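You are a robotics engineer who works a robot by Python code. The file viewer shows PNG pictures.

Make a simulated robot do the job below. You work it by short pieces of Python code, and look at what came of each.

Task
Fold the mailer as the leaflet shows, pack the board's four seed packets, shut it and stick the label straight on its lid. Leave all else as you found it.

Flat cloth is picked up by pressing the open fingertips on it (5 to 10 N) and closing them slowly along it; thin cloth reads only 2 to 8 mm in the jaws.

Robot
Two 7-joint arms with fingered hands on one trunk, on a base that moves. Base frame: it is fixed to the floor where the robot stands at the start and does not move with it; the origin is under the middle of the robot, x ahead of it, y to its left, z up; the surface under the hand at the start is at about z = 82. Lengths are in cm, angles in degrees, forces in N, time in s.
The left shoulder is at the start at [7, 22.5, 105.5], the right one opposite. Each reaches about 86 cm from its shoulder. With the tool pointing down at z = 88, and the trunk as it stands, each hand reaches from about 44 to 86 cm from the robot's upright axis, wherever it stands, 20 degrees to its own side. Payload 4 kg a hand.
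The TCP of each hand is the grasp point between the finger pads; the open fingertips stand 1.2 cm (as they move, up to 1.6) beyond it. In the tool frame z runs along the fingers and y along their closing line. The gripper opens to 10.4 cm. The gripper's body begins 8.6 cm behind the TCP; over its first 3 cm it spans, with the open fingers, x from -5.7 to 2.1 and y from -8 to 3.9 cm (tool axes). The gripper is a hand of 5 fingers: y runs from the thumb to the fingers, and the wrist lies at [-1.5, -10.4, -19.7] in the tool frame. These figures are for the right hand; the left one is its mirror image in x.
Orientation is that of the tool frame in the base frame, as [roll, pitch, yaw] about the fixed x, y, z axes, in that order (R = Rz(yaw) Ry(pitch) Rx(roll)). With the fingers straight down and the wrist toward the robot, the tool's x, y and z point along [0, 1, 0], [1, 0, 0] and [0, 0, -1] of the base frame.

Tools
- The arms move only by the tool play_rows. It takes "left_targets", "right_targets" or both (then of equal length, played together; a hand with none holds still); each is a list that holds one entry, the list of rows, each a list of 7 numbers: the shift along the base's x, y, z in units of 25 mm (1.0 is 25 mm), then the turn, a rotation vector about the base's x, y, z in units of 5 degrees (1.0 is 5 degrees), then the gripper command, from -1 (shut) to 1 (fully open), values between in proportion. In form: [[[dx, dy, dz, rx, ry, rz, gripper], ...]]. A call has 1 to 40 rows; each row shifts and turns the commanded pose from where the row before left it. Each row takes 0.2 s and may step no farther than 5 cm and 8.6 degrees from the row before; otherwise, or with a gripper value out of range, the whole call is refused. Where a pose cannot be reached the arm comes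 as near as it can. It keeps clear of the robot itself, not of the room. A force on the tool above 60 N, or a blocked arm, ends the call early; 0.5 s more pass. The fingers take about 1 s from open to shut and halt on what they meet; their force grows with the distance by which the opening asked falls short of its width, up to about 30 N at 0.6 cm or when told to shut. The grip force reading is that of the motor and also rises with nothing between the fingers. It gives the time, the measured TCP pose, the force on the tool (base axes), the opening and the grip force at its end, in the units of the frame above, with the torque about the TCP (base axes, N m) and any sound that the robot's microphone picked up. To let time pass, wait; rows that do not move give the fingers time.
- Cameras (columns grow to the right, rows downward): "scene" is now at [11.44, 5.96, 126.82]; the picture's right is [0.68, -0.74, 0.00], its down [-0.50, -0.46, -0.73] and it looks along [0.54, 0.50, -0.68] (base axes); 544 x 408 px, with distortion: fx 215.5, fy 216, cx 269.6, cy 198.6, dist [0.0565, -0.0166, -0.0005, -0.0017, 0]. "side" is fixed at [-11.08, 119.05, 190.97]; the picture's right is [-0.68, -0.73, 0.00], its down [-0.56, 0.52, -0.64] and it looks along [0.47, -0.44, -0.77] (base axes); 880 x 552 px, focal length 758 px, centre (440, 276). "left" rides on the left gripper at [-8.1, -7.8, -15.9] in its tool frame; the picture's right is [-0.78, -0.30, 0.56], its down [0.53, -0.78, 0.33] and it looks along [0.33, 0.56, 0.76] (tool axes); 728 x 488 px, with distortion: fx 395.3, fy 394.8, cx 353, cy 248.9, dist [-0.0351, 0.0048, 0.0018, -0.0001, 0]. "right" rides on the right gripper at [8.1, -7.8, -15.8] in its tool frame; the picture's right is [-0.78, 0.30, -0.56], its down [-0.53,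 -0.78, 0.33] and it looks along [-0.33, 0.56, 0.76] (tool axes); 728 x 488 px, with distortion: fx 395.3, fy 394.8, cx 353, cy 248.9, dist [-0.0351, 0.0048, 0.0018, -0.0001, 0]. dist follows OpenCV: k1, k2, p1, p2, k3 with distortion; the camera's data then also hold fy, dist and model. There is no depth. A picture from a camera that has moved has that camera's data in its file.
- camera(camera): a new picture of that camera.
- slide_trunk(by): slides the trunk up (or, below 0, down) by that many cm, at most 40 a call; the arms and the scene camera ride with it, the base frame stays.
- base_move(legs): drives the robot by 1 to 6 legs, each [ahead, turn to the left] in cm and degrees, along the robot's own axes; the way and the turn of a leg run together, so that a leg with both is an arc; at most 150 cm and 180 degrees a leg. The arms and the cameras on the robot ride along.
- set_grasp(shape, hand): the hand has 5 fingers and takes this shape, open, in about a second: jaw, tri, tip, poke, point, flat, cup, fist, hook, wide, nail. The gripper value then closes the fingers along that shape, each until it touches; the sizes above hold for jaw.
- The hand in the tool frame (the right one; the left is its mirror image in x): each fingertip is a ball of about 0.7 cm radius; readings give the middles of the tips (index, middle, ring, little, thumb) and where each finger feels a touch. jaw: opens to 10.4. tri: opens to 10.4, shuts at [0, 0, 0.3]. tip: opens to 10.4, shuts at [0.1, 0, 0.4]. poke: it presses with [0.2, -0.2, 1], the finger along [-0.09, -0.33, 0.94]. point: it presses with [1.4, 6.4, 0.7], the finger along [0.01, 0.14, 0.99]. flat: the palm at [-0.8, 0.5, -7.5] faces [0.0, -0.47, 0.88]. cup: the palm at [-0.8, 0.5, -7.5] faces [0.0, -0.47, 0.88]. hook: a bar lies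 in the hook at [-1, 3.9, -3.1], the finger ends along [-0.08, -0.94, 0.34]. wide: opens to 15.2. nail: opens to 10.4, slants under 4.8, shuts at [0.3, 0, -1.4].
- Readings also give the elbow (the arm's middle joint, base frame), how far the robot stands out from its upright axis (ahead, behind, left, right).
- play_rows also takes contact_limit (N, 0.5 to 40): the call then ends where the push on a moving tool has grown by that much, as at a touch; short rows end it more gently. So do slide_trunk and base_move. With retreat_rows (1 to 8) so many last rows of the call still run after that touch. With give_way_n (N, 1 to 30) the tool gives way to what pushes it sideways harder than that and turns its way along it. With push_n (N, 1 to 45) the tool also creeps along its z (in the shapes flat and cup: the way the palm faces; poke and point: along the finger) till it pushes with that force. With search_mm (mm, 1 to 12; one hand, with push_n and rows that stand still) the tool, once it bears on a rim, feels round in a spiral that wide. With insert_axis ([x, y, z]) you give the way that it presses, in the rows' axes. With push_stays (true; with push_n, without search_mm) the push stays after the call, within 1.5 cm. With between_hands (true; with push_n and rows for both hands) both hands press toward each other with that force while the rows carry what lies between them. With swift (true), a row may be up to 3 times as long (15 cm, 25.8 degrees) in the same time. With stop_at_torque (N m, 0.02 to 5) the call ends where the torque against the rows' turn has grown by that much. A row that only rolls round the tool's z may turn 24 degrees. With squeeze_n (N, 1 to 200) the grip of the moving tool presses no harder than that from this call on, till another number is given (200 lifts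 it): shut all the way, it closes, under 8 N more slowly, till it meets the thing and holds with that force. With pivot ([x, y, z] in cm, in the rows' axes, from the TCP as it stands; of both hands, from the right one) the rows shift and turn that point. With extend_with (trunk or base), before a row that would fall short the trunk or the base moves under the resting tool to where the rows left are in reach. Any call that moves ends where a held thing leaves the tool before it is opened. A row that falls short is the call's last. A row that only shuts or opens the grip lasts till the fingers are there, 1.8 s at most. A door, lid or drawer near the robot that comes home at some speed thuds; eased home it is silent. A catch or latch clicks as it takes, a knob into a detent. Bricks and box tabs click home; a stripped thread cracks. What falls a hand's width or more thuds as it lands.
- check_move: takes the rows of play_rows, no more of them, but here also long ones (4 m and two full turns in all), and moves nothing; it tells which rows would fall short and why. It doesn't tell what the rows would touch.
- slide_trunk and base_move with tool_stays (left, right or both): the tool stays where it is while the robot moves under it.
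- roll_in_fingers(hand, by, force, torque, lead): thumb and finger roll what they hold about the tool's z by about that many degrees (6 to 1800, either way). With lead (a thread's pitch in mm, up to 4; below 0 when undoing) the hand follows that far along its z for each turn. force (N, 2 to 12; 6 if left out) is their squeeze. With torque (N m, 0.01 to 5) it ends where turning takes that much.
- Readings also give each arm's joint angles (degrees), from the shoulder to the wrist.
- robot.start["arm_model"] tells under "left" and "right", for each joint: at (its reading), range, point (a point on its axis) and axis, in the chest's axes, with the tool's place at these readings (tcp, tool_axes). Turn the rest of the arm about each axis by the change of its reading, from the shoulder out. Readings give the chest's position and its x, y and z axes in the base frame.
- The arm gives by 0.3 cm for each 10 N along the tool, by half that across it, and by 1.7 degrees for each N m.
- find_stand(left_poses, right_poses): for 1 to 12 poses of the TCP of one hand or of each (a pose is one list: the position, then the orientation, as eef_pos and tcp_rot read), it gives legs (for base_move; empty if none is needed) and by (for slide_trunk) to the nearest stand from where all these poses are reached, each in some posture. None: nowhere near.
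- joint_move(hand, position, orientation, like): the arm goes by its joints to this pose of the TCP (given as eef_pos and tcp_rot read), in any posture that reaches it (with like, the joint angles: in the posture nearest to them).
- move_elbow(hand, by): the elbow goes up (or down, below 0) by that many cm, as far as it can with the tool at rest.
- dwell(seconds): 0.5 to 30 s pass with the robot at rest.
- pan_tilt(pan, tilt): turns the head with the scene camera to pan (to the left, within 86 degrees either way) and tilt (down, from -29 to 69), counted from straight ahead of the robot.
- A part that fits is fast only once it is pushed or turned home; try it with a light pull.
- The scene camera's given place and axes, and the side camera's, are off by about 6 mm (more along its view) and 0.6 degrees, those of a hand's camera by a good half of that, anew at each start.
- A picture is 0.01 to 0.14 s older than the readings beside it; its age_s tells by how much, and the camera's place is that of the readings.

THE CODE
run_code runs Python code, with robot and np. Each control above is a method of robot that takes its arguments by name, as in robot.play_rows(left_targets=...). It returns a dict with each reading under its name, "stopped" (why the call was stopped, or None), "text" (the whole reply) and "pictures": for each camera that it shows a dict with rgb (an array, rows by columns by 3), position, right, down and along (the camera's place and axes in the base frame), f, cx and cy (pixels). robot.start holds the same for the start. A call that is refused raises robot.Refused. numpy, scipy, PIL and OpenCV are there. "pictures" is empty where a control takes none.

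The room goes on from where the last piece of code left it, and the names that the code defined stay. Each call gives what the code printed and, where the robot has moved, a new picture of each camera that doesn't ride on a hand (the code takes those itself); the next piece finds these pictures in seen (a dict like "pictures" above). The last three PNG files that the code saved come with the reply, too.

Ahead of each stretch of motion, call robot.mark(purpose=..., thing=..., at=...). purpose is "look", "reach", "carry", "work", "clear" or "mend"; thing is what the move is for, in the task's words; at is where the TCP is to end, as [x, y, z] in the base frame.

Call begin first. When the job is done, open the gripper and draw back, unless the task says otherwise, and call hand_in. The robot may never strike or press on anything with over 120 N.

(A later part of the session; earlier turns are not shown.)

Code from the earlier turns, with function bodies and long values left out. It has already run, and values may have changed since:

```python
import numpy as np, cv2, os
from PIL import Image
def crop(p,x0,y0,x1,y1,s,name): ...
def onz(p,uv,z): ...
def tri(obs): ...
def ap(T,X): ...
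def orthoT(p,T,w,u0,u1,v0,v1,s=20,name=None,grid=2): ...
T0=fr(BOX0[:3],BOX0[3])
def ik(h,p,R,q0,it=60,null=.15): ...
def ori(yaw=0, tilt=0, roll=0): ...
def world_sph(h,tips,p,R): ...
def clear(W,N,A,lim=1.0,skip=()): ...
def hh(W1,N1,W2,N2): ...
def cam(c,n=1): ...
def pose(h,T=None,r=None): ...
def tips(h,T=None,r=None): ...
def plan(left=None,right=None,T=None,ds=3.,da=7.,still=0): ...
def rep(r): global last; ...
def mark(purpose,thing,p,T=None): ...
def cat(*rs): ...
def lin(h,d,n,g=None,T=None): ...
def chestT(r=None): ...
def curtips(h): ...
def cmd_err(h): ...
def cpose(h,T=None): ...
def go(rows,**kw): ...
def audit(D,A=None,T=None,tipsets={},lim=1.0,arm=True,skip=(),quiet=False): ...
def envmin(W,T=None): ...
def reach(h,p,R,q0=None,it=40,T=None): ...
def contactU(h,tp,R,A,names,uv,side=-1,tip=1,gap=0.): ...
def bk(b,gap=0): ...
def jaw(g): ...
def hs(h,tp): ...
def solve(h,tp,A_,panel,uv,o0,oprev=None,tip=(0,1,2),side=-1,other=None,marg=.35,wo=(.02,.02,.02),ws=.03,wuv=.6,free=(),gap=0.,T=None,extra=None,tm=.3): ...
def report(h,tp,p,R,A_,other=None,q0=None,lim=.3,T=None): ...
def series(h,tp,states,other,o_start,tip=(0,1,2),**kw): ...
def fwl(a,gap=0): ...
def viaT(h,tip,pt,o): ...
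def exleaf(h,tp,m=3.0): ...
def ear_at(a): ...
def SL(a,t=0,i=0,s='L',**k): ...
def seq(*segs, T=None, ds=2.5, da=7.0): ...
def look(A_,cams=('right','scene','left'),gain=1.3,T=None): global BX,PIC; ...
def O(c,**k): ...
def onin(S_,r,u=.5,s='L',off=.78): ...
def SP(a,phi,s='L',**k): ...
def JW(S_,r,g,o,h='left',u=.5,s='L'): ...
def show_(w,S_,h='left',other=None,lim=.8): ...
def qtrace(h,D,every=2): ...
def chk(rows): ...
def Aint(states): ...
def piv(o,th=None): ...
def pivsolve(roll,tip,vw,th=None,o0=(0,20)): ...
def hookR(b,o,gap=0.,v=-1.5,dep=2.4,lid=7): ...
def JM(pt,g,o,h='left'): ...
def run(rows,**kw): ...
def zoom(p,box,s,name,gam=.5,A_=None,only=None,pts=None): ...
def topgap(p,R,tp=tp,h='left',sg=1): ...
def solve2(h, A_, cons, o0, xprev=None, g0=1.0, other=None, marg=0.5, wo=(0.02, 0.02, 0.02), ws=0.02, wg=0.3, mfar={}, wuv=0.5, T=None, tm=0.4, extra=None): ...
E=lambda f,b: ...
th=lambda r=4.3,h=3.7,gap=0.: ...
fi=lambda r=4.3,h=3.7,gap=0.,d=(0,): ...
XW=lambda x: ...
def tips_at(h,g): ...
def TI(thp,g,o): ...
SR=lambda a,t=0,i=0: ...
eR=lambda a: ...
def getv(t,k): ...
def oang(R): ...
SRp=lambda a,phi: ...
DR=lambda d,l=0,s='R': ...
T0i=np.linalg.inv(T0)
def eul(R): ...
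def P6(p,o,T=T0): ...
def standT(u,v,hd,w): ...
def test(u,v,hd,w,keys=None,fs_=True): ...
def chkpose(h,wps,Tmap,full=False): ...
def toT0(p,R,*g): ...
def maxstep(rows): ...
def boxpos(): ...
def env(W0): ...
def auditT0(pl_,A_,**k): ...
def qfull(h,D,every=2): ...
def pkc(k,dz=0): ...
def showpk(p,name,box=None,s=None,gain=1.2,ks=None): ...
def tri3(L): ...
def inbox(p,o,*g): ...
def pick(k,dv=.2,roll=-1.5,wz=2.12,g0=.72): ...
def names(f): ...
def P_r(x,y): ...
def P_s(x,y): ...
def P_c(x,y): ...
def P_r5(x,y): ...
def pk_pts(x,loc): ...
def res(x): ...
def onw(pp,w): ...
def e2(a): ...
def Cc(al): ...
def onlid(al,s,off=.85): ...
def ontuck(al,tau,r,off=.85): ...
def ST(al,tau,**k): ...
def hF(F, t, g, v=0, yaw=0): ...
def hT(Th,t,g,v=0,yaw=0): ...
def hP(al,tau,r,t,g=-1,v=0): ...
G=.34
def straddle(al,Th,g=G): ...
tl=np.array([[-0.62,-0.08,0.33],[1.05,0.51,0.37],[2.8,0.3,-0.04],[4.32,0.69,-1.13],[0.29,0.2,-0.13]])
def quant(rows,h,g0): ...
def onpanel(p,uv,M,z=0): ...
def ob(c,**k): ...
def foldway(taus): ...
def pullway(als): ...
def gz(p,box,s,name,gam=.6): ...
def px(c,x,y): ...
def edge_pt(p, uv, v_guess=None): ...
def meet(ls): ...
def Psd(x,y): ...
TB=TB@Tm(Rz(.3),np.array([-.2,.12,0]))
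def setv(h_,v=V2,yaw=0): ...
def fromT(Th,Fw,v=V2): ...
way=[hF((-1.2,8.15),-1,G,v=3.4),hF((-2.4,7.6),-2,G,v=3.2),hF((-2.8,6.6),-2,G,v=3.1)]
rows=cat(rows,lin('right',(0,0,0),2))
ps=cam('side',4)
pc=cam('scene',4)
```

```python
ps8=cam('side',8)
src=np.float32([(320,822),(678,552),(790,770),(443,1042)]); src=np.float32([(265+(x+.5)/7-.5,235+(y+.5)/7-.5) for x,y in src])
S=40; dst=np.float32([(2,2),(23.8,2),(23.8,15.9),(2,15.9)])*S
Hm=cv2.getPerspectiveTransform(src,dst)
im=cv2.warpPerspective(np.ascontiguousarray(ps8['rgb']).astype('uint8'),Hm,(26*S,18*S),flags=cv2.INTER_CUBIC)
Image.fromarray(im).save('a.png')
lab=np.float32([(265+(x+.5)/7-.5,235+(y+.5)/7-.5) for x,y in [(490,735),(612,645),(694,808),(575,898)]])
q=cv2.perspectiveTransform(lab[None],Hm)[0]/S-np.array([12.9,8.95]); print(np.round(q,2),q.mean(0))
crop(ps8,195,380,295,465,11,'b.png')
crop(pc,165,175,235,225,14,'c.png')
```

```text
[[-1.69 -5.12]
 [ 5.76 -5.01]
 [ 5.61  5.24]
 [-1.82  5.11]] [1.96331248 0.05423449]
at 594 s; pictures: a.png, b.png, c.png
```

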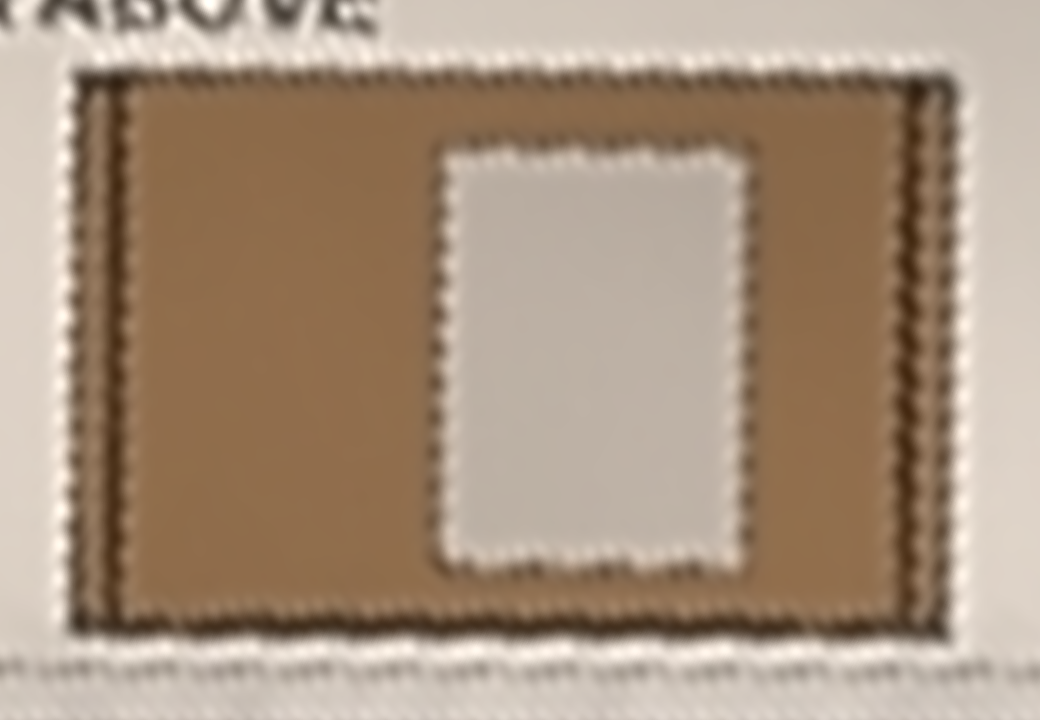

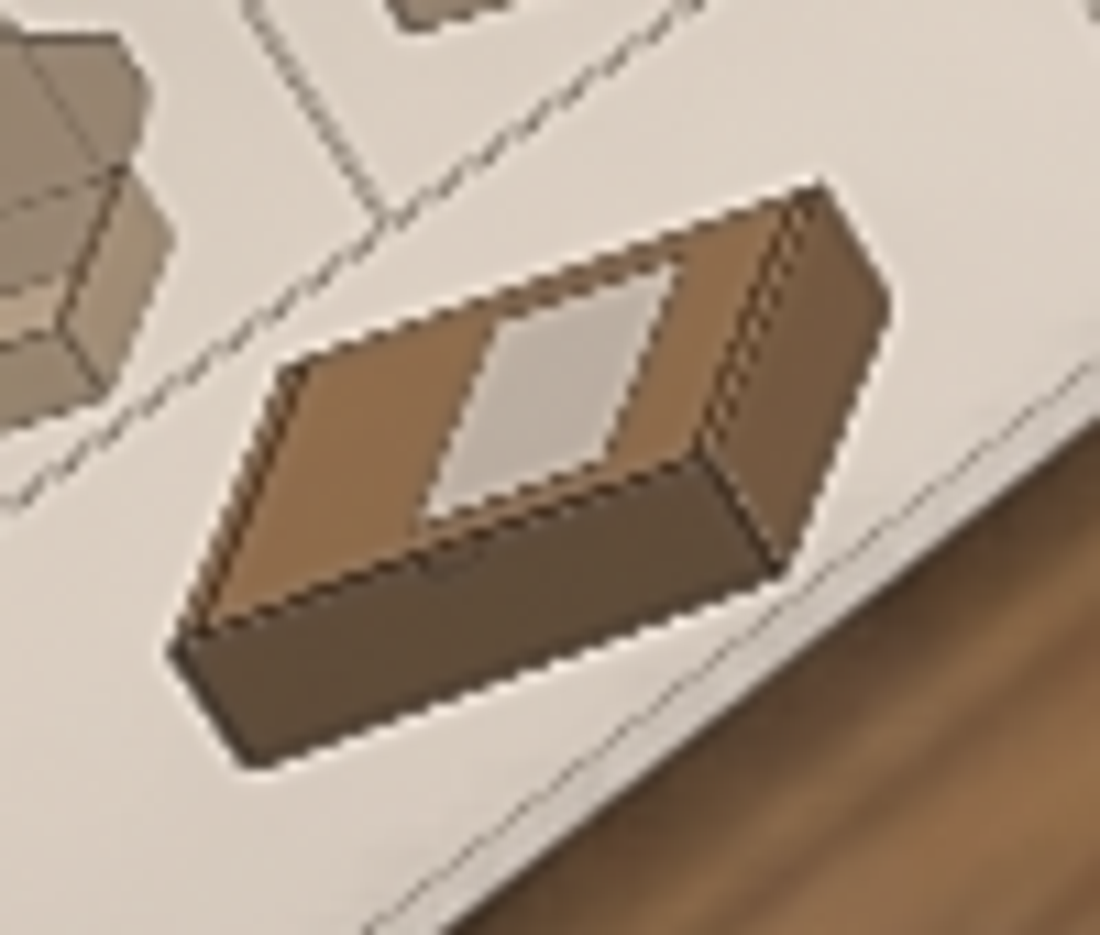

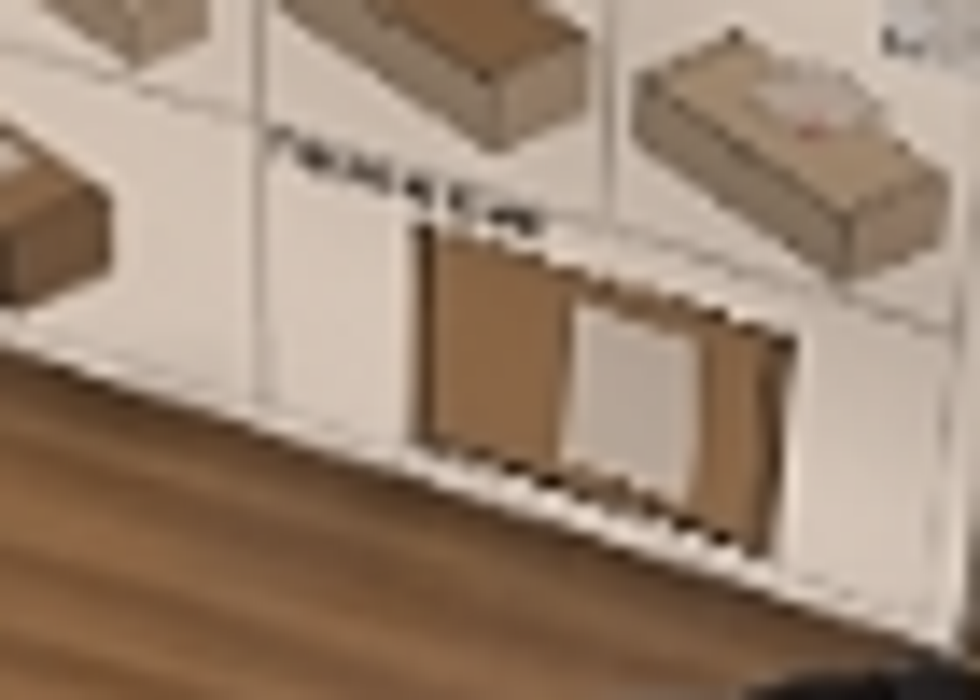

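```python
def Pb(x,y): return (ps,(560+(x+.5)/9-.5,100+(y+.5)/9-.5))
def Pc2(x,y): return (pc,(380+(x+.5)/11-.5,235+(y+.5)/11-.5))
for nm,obs in [('FL',[Pb(343,348),Pc2(350,265)]),('FR',[Pb(530,185),Pc2(665,345)]),('NR',[Pb(903,380),Pc2(728,748)]),('dispFL',[Pb(150,325),Pc2(250,118)]),('dispFR',[Pb(425,90),Pc2(720,235)])]:
    X,rs=tri(obs); print(nm,np.round(ap(T0i,X),2),rs)
print('NL',np.round(ap(T0i,onz(*Pc2(385,648),82.13+7.6)),2))
print('box',np.round((T0i@TB)[:2,3],2),np.degrees(np.arctan2((T0i@TB)[1,0],(T0i@TB)[0,0])))
# thumb clearance over the shut box when the far edge lies on the lid
Ash=ST(-1,88); Ash['back']=89; Ash['lid']=92
js=np.array([[.6,.6,.35],[-1.1,.6,.35],[-2.7,.7,0],[-4.2,1,-1.2],[0,-.6,.25]])
for tilt in (66,70,74,78):
  for lt in (90-tilt,):
    pin=np.array([5.0-9.0*np.cos(np.radians(lt)),-2,6.25+9.0*np.sin(np.radians(lt))]); R=ori(0,tilt,0); p=pin-R@np.array([0,0,.3])
    W,N=world_sph('right',js,p,R); print(tilt,np.round(p,1),clear(W,N,Ash,1.5))
for hw_ in (52.7,48,44,40):
    Cm=chestT().copy(); Cm[2,3]=82.13+hw_; Ci_=np.linalg.inv(Cm); q=np.array(last['right_joint angles']); o=[]
    for p,R in [((-9,-10,12),ori(0,25,0)),((-13,-25,12),ori(0,55,0)),((-12.5,-33,8),ori(0,80,0)),((-8.9,-33.5,7.3),ori(0,85,0)),((-9,-33.5,11),ori(0,82,0)),((-5,-20,12),ori(-5,75,0)),((-1.6,-4,9),ori(-10,72,0))]:
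        for k in range(3): res_=ik('right',ap(Ci_@T0,np.array(p,float)),(Ci_@T0)[:3,:3]@R,q); q=res_[0]
        o.append((np.round(q).astype(int).tolist(),round(float(res_[1]),1)))
    print(hw_,o[3],o[5],o[6])
print(chkpose('right',[((-9,-10,12),(0,25,0)),((-13,-25,12),(0,55,0)),((-12.5,-33,8),(0,80,0)),((-8.9,-33.5,7.3),(0,85,0))],T0))
print(chkpose('right',[((-9,-10,12),(0,25,0)),((-13,-25,12),(0,55,0)),((-12.5,-33,8),(0,80,0)),((-8.9,-33.5,7.3),(0,85,0)),((-5,-20,12),(-5,75,0)),((-1.6,-4,9),(-10,72,0))],T0))
```

```text
FL [  0.35 -29.74   7.57] [array([-0.3, -0.2]), array([-0. ,  0.2])]
FR [  0.23 -37.19   7.86] [array([-0.3, -0.3]), array([-0. ,  0.3])]
NR [ -9.65 -37.4    7.39] [array([-0.5, -0.3]), array([0.1, 0.5])]
dispFL [  4.05 -27.44   7.61] [array([-0.1, -0.1]), array([-0. ,  0.1])]
dispFR [  4.56 -39.79   6.79] [array([-0., -0.]), array([-0.,  0.])]
NL [ -9.57 -29.69   7.6 ]
box [ 2.5  -2.18] -10.164357950494738
66 [-3.5 -2.  10. ] {'front': (1.37, 'thumb')}
70 [-3.7 -2.   9.4] {'front': (0.52, 'thumb'), 'lid': (0.93, 'thumb'), 'tuck': (0.93, 'thumb')}
74 [-3.9 -2.   8.8] {'front': (-0.3, 'thumb'), 'lid': (0.21, 'thumb'), 'tuck': (0.21, 'thumb')}
78 [-4.1 -2.   8.2] {'front': (-0.77, 'thumb'), 'lid': (-0.53, 'thumb'), 'tuck': (-0.53, 'thumb')}
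52.7 ([-22, 43, -51, 63, -108, -112, 164], 0.0) ([-22, 42, -50, 95, -106, -95, 132], 0.0) ([-7, 18, -56, 82, -106, -91, 118], 0.0)
48 ([-29, 50, -48, 78, -109, -111, 157], 0.0) ([-25, 47, -48, 107, -105, -94, 126], 0.0) ([-9, 21, -54, 94, -106, -88, 110], 0.0)
44 ([-33, 57, -47, 89, -108, -111, 152], 0.0) ([-28, 52, -47, 116, -104, -94, 121], 0.0) ([-11, 22, -53, 103, -106, -86, 104], 0.0)
40 ([-36, 64, -48, 99, -106, -114, 148], 0.0) ([-30, 56, -46, 124, -103, -94, 116], 0.0) ([-12, 23, -52, 111, -106, -83, 97], 0.0)
every row is in reach
every row is in reach
at 597 s; pictures: scene, side
```

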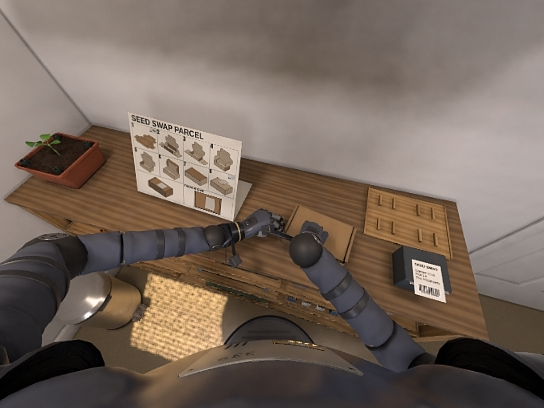

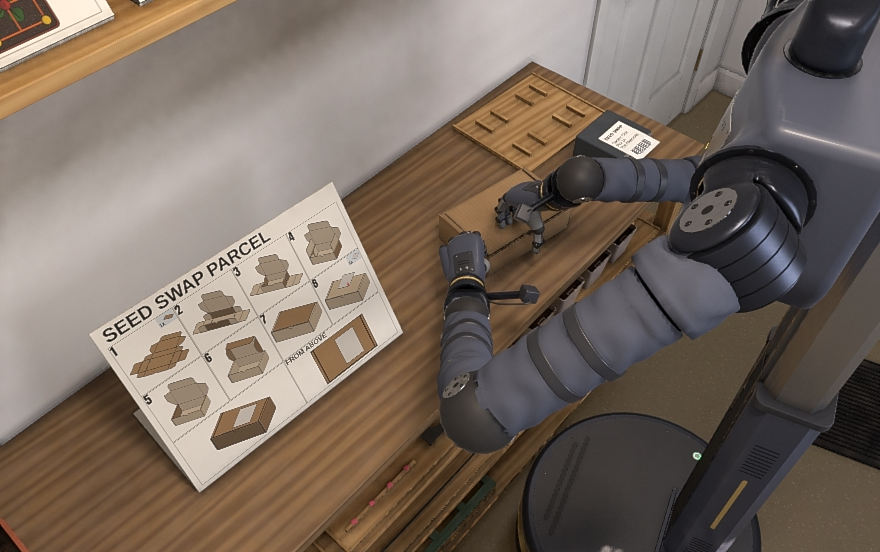

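```python
A=dict(Ash)
def TBw(p,o,*g): return inbox(p,o,*g)
RT=ori(-50,22,0)                      # left hand, for tacking the label's far end
pT=np.array([4.3,-2.0,7.2])-RT@tl[0]
Rp=ori(0,70,0); pp=np.array([-3.7,-2,9.4])
WLt=world_sph('left',curtips('left'),pT,RT); print('tack vs right hand',hh(*WLt,*world_sph('right',js,pp,Rp)),np.round(pT+tl@RT.T,1).tolist())
for o_ in ((-35,20,0),(-50,10,0),(-65,20,0),(-65,30,0),(-80,25,0)):
    R_=ori(*o_); p_=np.array([4.3,-2.0,7.2])-R_@tl[0]; W_=world_sph('left',curtips('left'),p_,R_)
    M=np.linalg.inv(chestT())@TB; k=ik('left',ap(M,p_),M[:3,:3]@R_,np.array(last['left_joint angles']))
    print(o_,hh(*W_,*world_sph('right',js,pp,Rp)),np.round(k[0]).astype(int),round(float(k[1]),2),round(float(env(np.c_[ap(T0i@TB,W_[0][:,:3]),W_[0][:,3]])['leaflet'].min()),1),np.round(p_+tl@R_.T,1)[[1,2,4]].tolist())
print(np.round(cpose('left')[0],2),cmd_err('left'),np.round(cpose('right',T0)[0],2),oang(cpose('right',T0)[1]))
```

```text
tack vs right hand (3.5, 'thumb', 'index') [[4.3, -2.0, 7.2], [5.9, -1.4, 7.4], [7.1, 0.0, 7.7], [8.2, 1.0, 8.8], [5.1, -1.5, 7.7]]
(-35, 20, 0) (2.4, 'thumb', 'index') [ 33   3 -68  75  30 -30   2] 0.0 20.1 [[5.7, -1.0, 7.4], [6.5, 0.7, 7.7], [4.9, -1.3, 7.7]]
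(-50, 10, 0) (4.0, 'thumb', 'index') [ 44  -1 -73  66  58 -39 -23] 0.0 18.4 [[6.0, -1.4, 7.3], [7.1, -0.0, 7.6], [5.1, -1.6, 7.7]]
(-65, 20, 0) (4.8, 'thumb', 'index') [  64   -2 -110   55  -29   23   92] 0.0 13.4 [[6.1, -1.8, 7.4], [7.5, -0.8, 7.7], [5.2, -1.7, 7.7]]
(-65, 30, 0) (4.8, 'thumb', 'index') [ 55   1 -96  52 -27  30  78] 0.0 11.0 [[6.0, -1.8, 7.5], [7.5, -0.7, 7.7], [5.1, -1.6, 7.7]]
(-80, 25, 0) (5.9, 'index', 'middle') [ 54 -10 -85  31 -48  55  80] 0.0 10.5 [[6.0, -2.3, 7.4], [7.7, -1.6, 7.7], [5.2, -1.9, 7.7]]
[-5.87 11.52  5.55] [-0.   -0.02 -0.1 ] [-3.78  2.1   7.11] [-10.  -2.   0.]
at 599 s; pictures: scene, side
```

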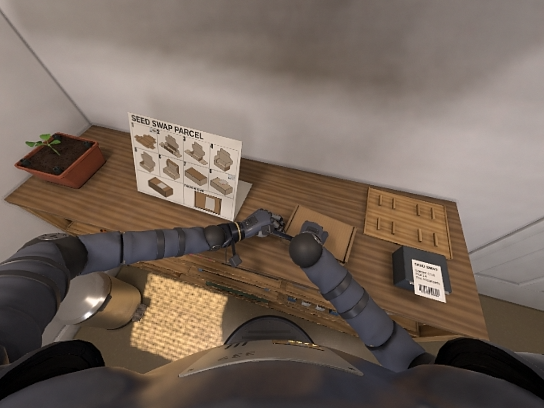

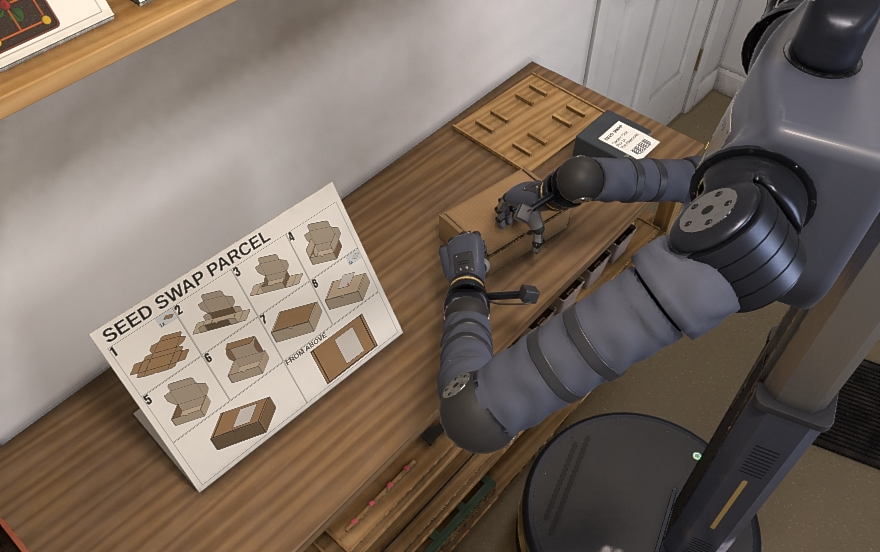

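```python
pL,RL=cpose('left',T0); pR,RR=cpose('right',T0)
RT=ori(-48,15,0); pT=np.array([4.3,-2.0,7.2])-RT@tl[0]
s1=dict(left=[(pL+np.array([0,0,1.4]),RL),(pL+np.array([0,.3,3.2]),RL)],right=[(pR+np.array([0,0,.8]),RR),(pR+np.array([-.2,-.6,3.0]),RR)],n=2)
s2=dict(left=[(pL+np.array([.8,.6,4.4]),RL)],right=[((-6,-4,12),ori(-8,9,0),.1),((-9,-11,13.2),ori(-5,26,0),-.3)],ds=3.6,da=7.5)
s3=dict(left=[inbox((-1.5,10.5,10.6),(-40,28,-9)),inbox((2.5,7.5,10.5),(-46,19,-2))],right=[((-12,-19,13.2),ori(-2,42,0)),((-13.6,-27,12),ori(0,56,0))],ds=3.6,da=7.5)
rows,D=seq(s1,s2,s3,T=T0); rows=quant(rows,'right',G)
bad=audit(D,A,lim=1.5,tipsets={'right':jaw(0)}); print(chk(rows),maxstep(rows)); print(qtrace('right',D,2)); print(qtrace('left',D,2))
print([round(x[6],2) for x in rows['right_targets'][0]])
# what the right camera would see of the label at the end
pe,Re=np.array([-13.6,-27,12]),ori(0,56,0)
camp=pe+Re@np.array([8.1,-7.8,-15.8]); Rc=Re@np.array([[-.78,.30,-.56],[-.53,-.78,.33],[-.33,.56,.76]]).T
for c in [(0.3,-29.8),(0.1,-37.2),(-9.7,-37.4),(-9.7,-29.7)]:
    d=Rc.T@(np.array([*c,7.4])-camp); print(np.round(353+395*d[0]/d[2]),np.round(249+395*d[1]/d[2]))
print(np.round(camp,1))
```

```text
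rows 12 {'left front': (0.46, 'index', 0), 'left lid': (0.27, 'index', 0), 'left tuck': (0.7, 'index', 0), 'left earFL': (-0.54, 'index', 0), 'left sideL': (-0.79, 'index', 0), 'left topL': (-0.67, 'index', 0), 'left innerL': (-0.17, 'index', 0), 'left dustL': (0.29, 'index', 0), 'right lid': (-0.22, 'middle', 0)}
every row is in reach [('left_targets', 2.1, 5.5, 12), ('right_targets', 3.4, 6.4, 12)]
[[-1, -40, -24, -92, 64], [-1, -39, -23, -97, 61], [-11, -40, -33, -90, 64], [-24, -41, -49, -79, 75], [-37, -40, -70, -73, 96], [-46, -40, -89, -79, 120], [-47, -43, -100, -90, 138]]
[[43, -98, 48, 19, 18], [43, -94, 47, 14, 18], [44, -93, 45, 14, 20], [44, -93, 43, 13, 22], [49, -95, 41, 7, 25], [61, -105, 42, 0, 29], [74, -118, 47, -1, 33]]
[0.34, 0.34, 0.23, 0.11, -0.02, -0.16, -0.3, -0.3, -0.3, -0.3, -0.3, -0.3]
296.0 327.0
366.0 366.0
417.0 433.0
322.0 385.0
[-31.1 -18.9  14.4]
at 602 s; pictures: scene, side
```

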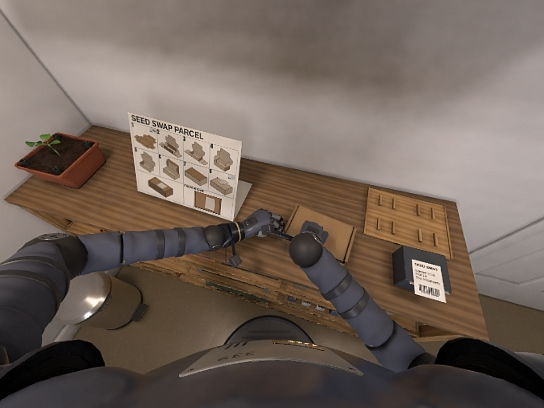

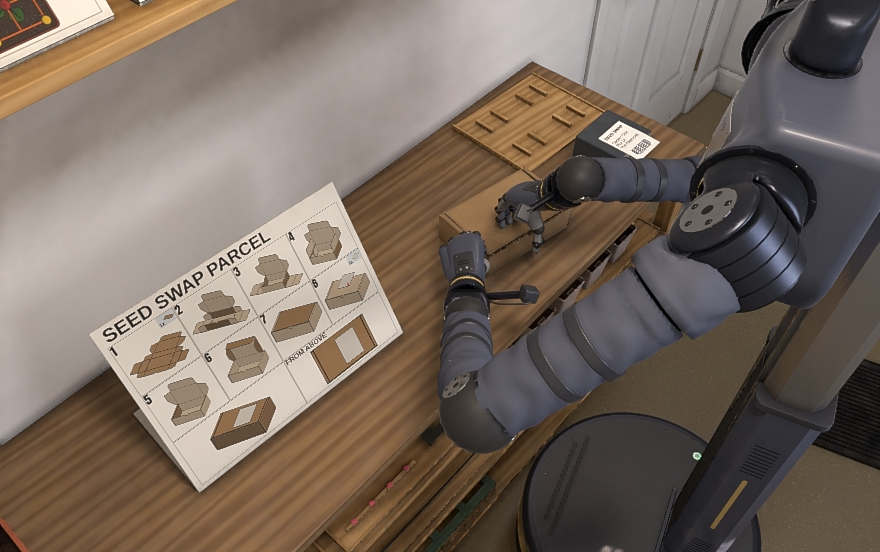

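```python
mark('clear','mailer',pR+np.array([-.2,-.6,3.0]),T0)
rows,D=seq(s1,T=T0)
for x in rows['right_targets'][0]: x[6]=G
r=go(rows)
look(A,cams=('right','left'))
pr=PIC['right']; pl_=PIC['left']
Image.fromarray(cv2.resize(np.clip(pl_['rgb'][100:460,260:700]*1.3,0,255).astype('uint8'),None,fx=3,fy=3,interpolation=cv2.INTER_CUBIC)).save('c.png')
```

```text
t 604.6 stopped: None
  left tcp [-5.96 11.67  8.65] F [ 0.3  0.5 -0.7] gap 0.0 gripF 15.0 q [44, 37, -94, 92, 51, 12, 14]
  right tcp [-6.97  2.53 10.16] F [ 0.2 -0.1  0.6] gap 6.79 gripF 0.1 q [0, 13, -40, 121, -22, -98, 62]
  >> left joints allow a turn about the tool's z of: [270.0, -10.0] | right joints allow a turn about the tool's z of: [40.0, -280.0]
{'right': ((148, 77, 513, 436), 3.064), 'left': ((289, 153, 662, 451), 3.485)}
at 605 s; pictures: scene, side, a.png, b.png, c.png
```

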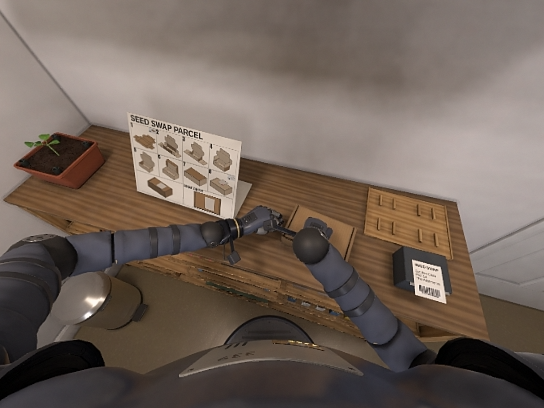

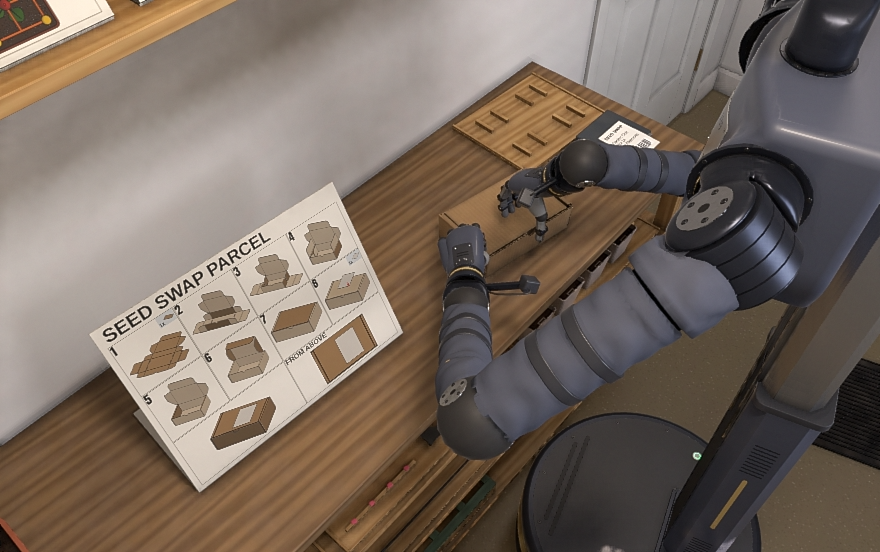

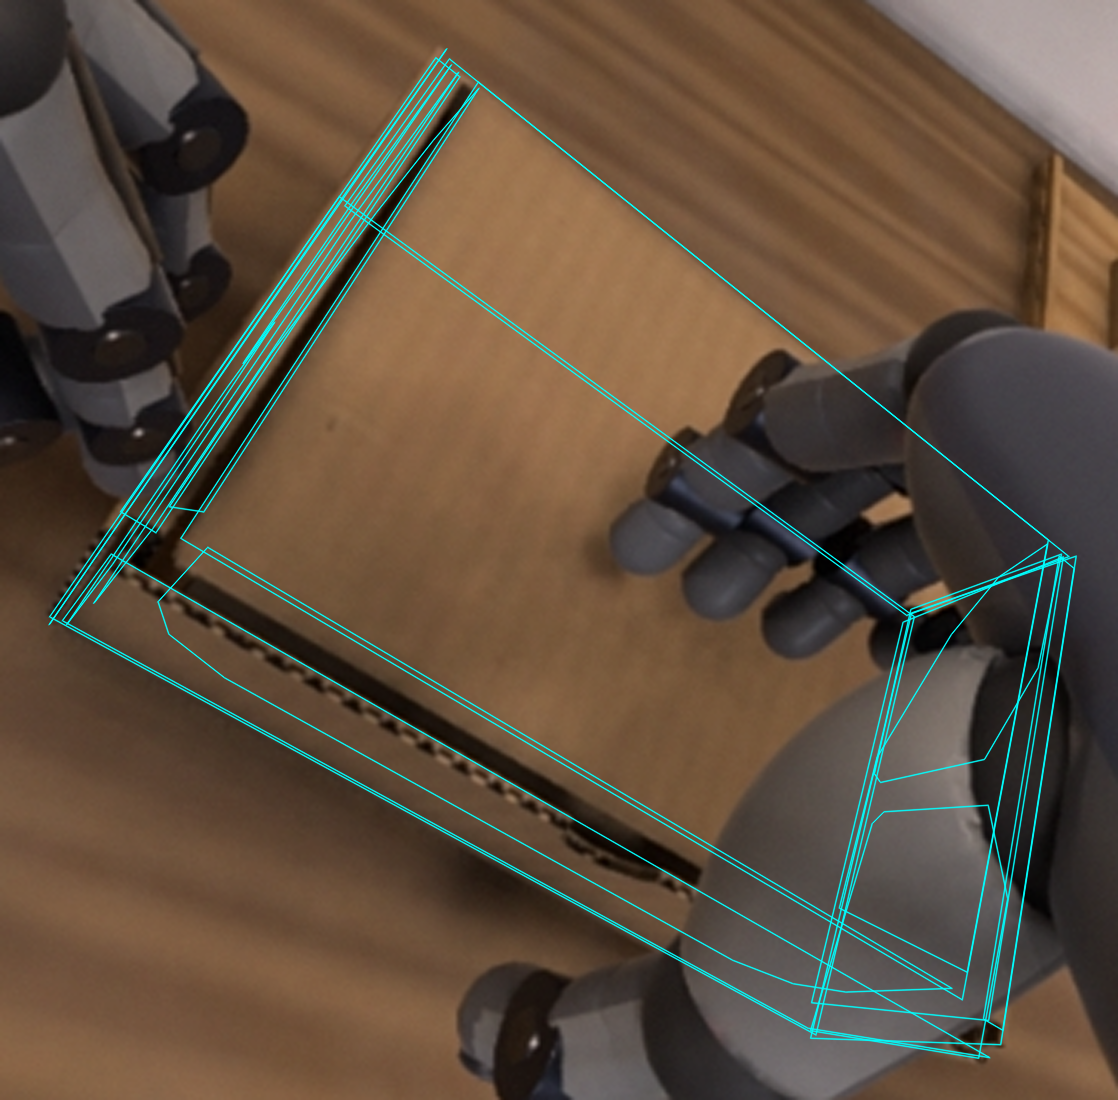

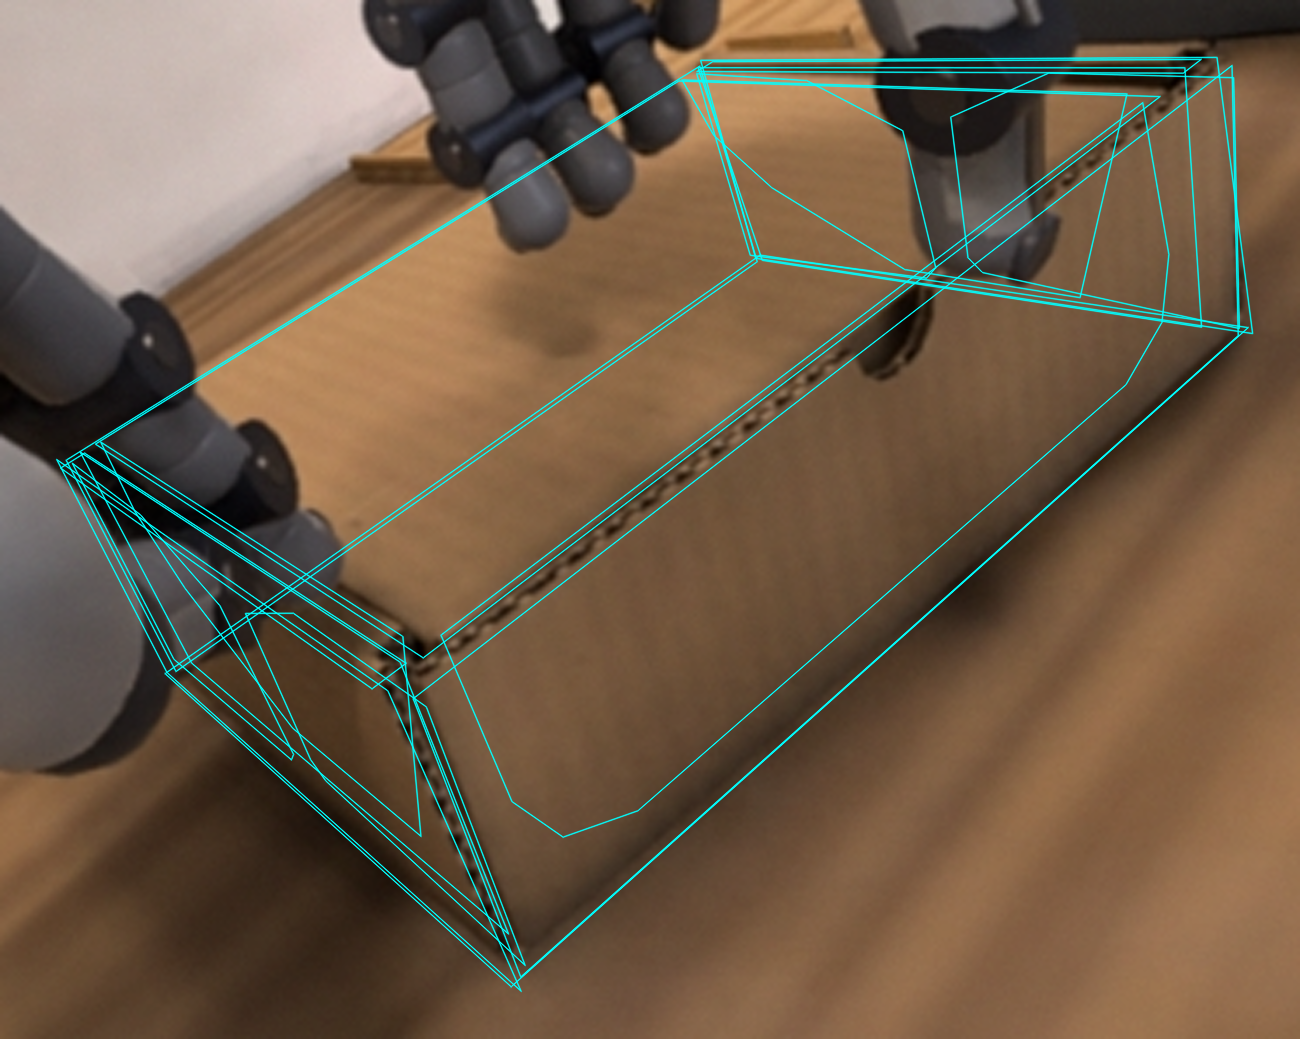

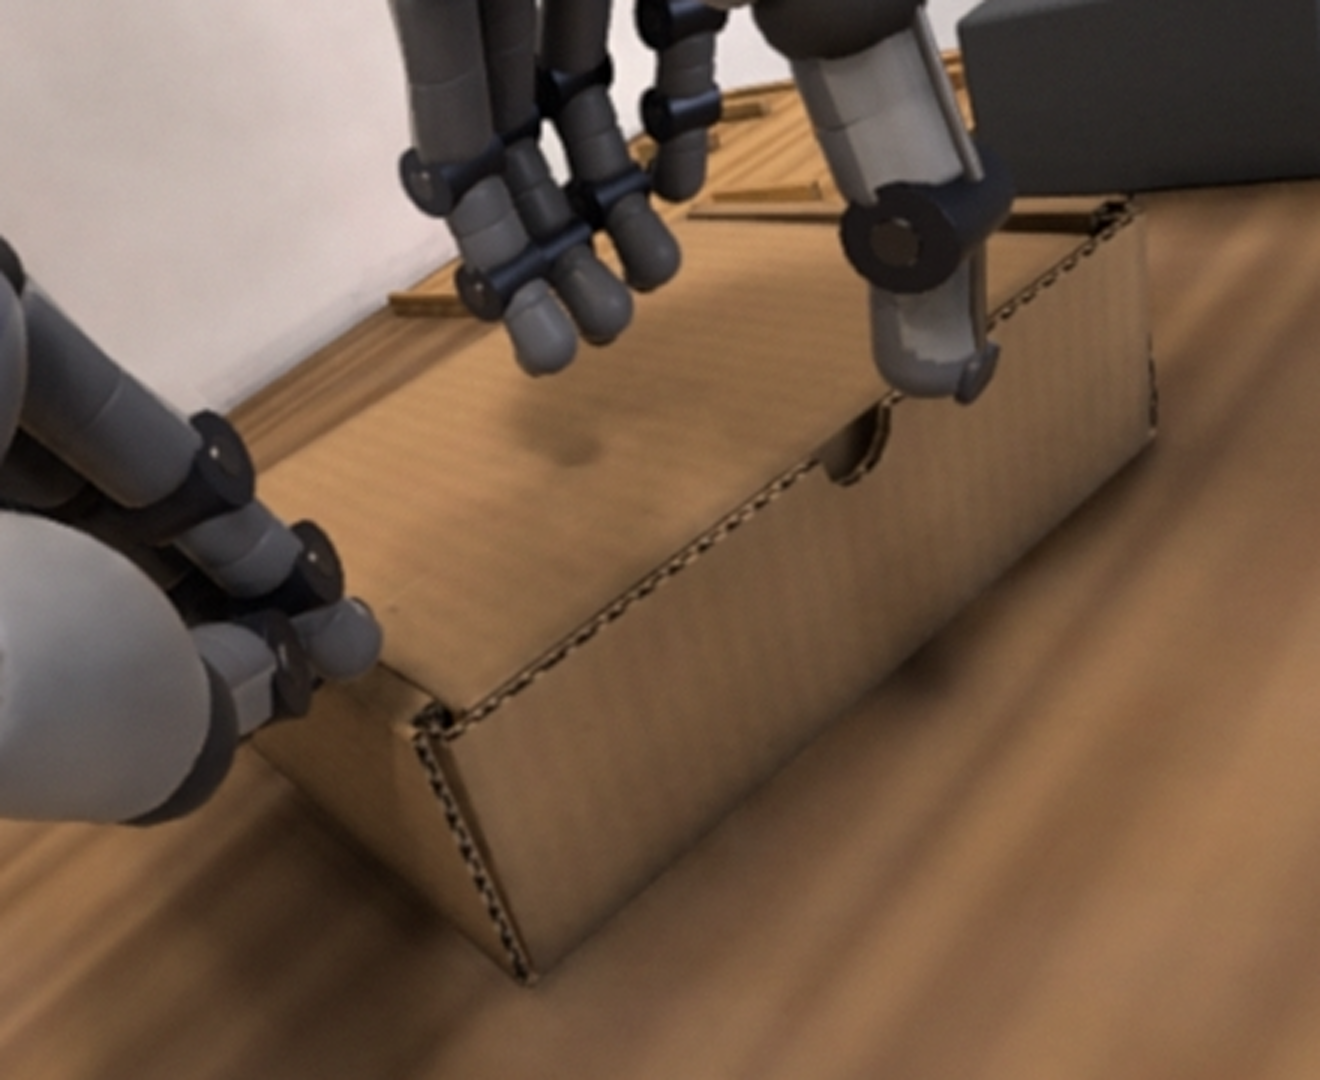

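```python
pr_lid=cam('right',4)
orthoT(pr_lid,TB,6.2,-9,9,-13,13,s=45,name='c.png',grid=1)
s3=dict(left=[inbox((-1.5,10.5,10.6),(-40,28,-9)),inbox((2.5,7.5,10.5),(-46,19,-2))],right=[((-12,-19,13.2),ori(-2,42,0)),((-14,-27,12),ori(0,56,0)),((-14.5,-33.4,9.8),ori(0,68,0))],ds=3.6,da=7.5)
rows,D=seq(s2,s3,T=T0); rows=quant(rows,'right',G)
bad=audit(D,A,lim=1.5,tipsets={'right':jaw(-.3)}); print(chk(rows),maxstep(rows)); print(qtrace('right',D,2))
mark('reach','label',(-8.8,-33.5,7.4),T0)
r=go(rows)
print(np.round(pose('right',T0)[0],2),oang(pose('right',T0)[1]))
pr1=cam('right',4)
Image.fromarray(pr1['rgb']).resize((1456,976),Image.LANCZOS).save('a.png')
```

```text
rows 12 {}
every row is in reach [('left_targets', 1.5, 3.9, 12), ('right_targets', 3.4, 6.4, 12)]
[[-1, -40, -23, -98, 62], [-11, -41, -33, -91, 65], [-23, -42, -49, -81, 76], [-36, -42, -70, -74, 96], [-45, -42, -90, -80, 120], [-46, -45, -100, -92, 138], [-42, -46, -106, -103, 154]]
t 608.9 stopped: None
  left tcp [ 2.55  7.43 10.38] F [ 0.9 -0.5  0.5] gap 0.0 gripF 30.1 q [73, 15, -116, 82, 59, -4, 20]
  right tcp [-11.26 -33.82   9.79] F [-0.4 -0.1 -0.2] gap 3.58 gripF 0.0 q [-43, 54, -45, 89, -106, -102, 154]
  >> left joints allow a turn about the tool's z of: [0.0, 0.0] | right joints allow a turn about the tool's z of: [20.0, -310.0]
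[-14.56 -33.48   9.79] [-0. 67.  0.]
at 609 s; pictures: scene, side, c.png, a.png
```

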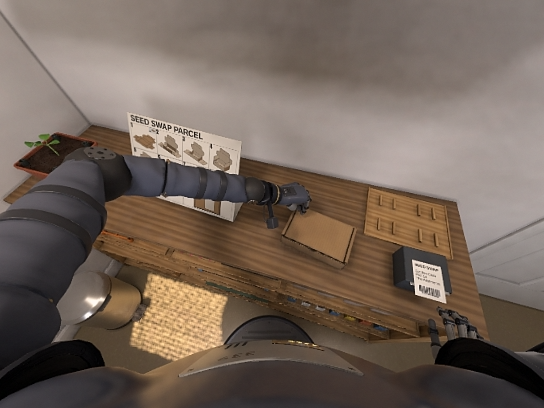

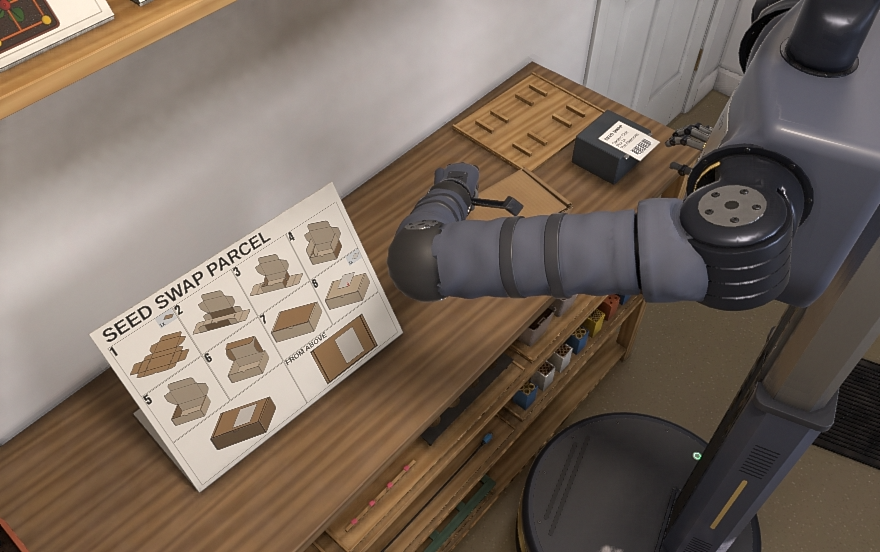

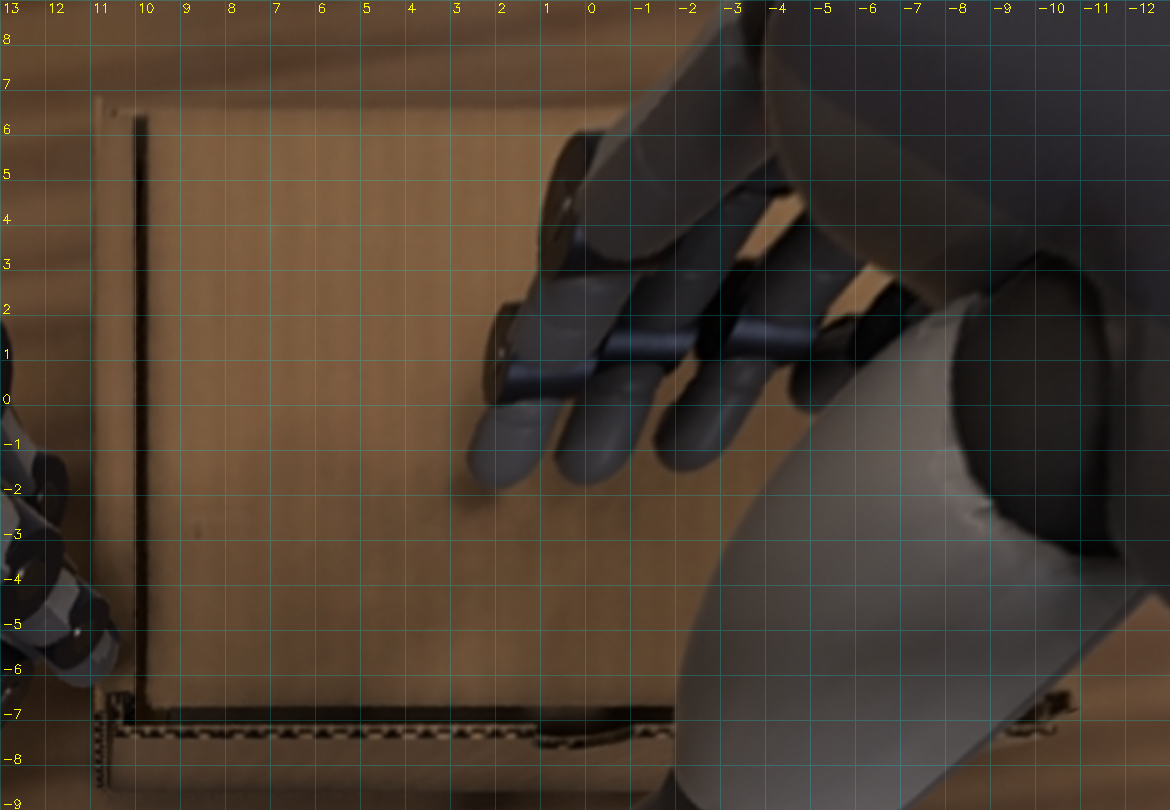

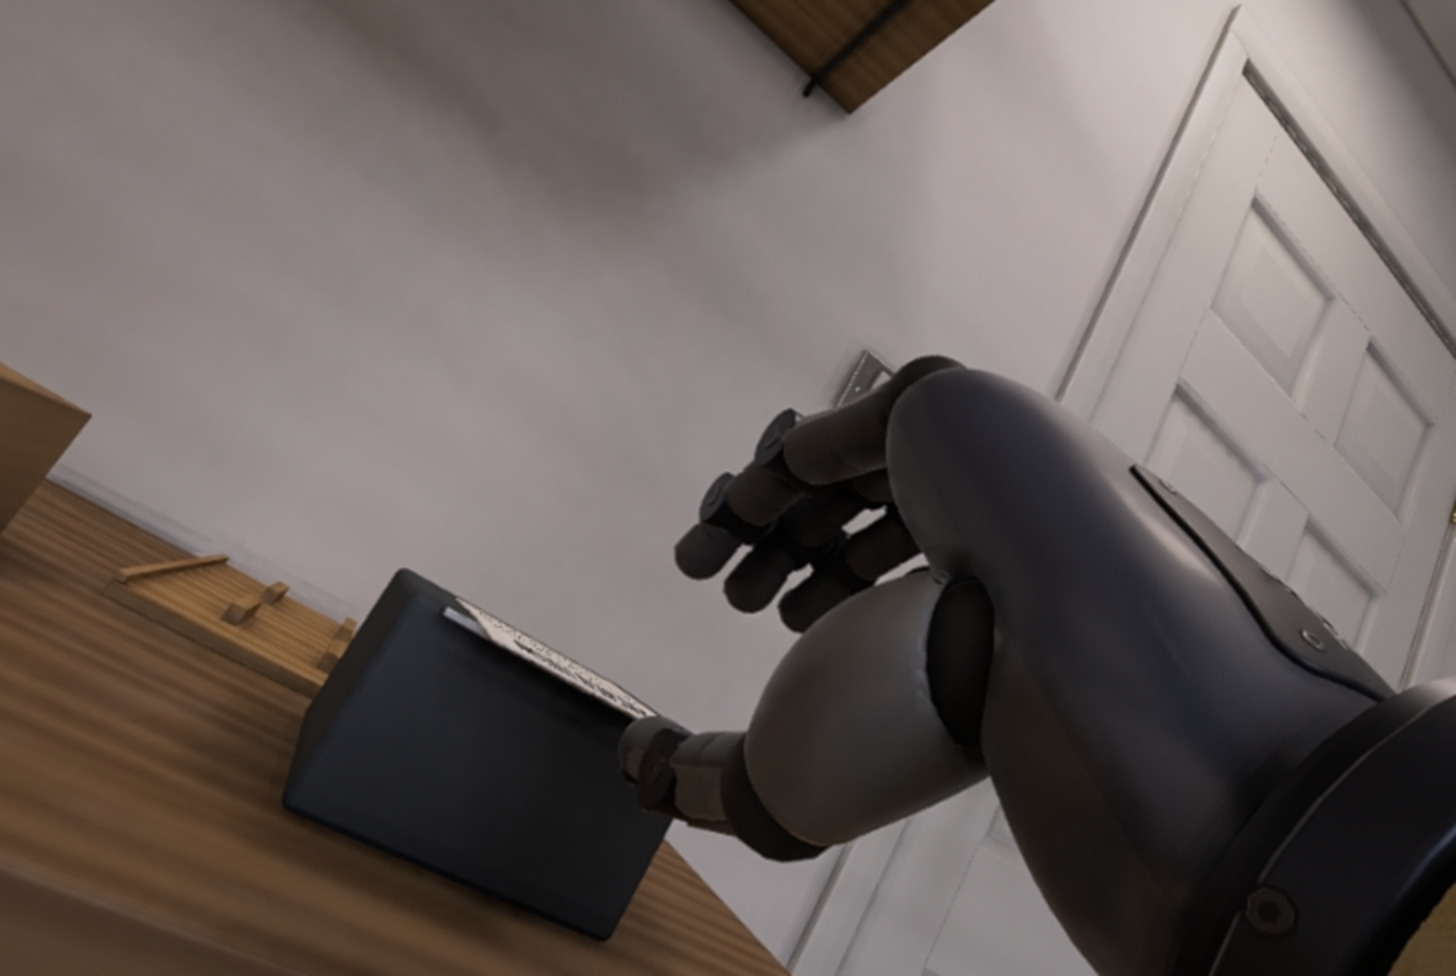

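```python
ps=cam('side',4); pc=cam('scene',4)
crop(pr1,205,275,345,385,8,'a.png')
crop(ps,585,112,675,172,12,'b.png')
crop(pc,400,250,460,315,14,'c.png')
print(np.round(ap(T0i,np.array(pr1['position'],float)),2))
for nm,uv in (('disp front-left foot',(283,803)),('disp front-right foot',(608,938))):
    print(nm,np.round(ap(T0i,onz(pr1,(uv[0]/2-.25,uv[1]/2-.25),82.13-.16)),2))
```

```text
[-32.14 -25.23   8.38]
disp front-left foot [ -5.92 -28.02  -0.16]
disp front-right foot [ -5.68 -39.83  -0.16]
at 609 s; pictures: a.png, b.png, c.png
```

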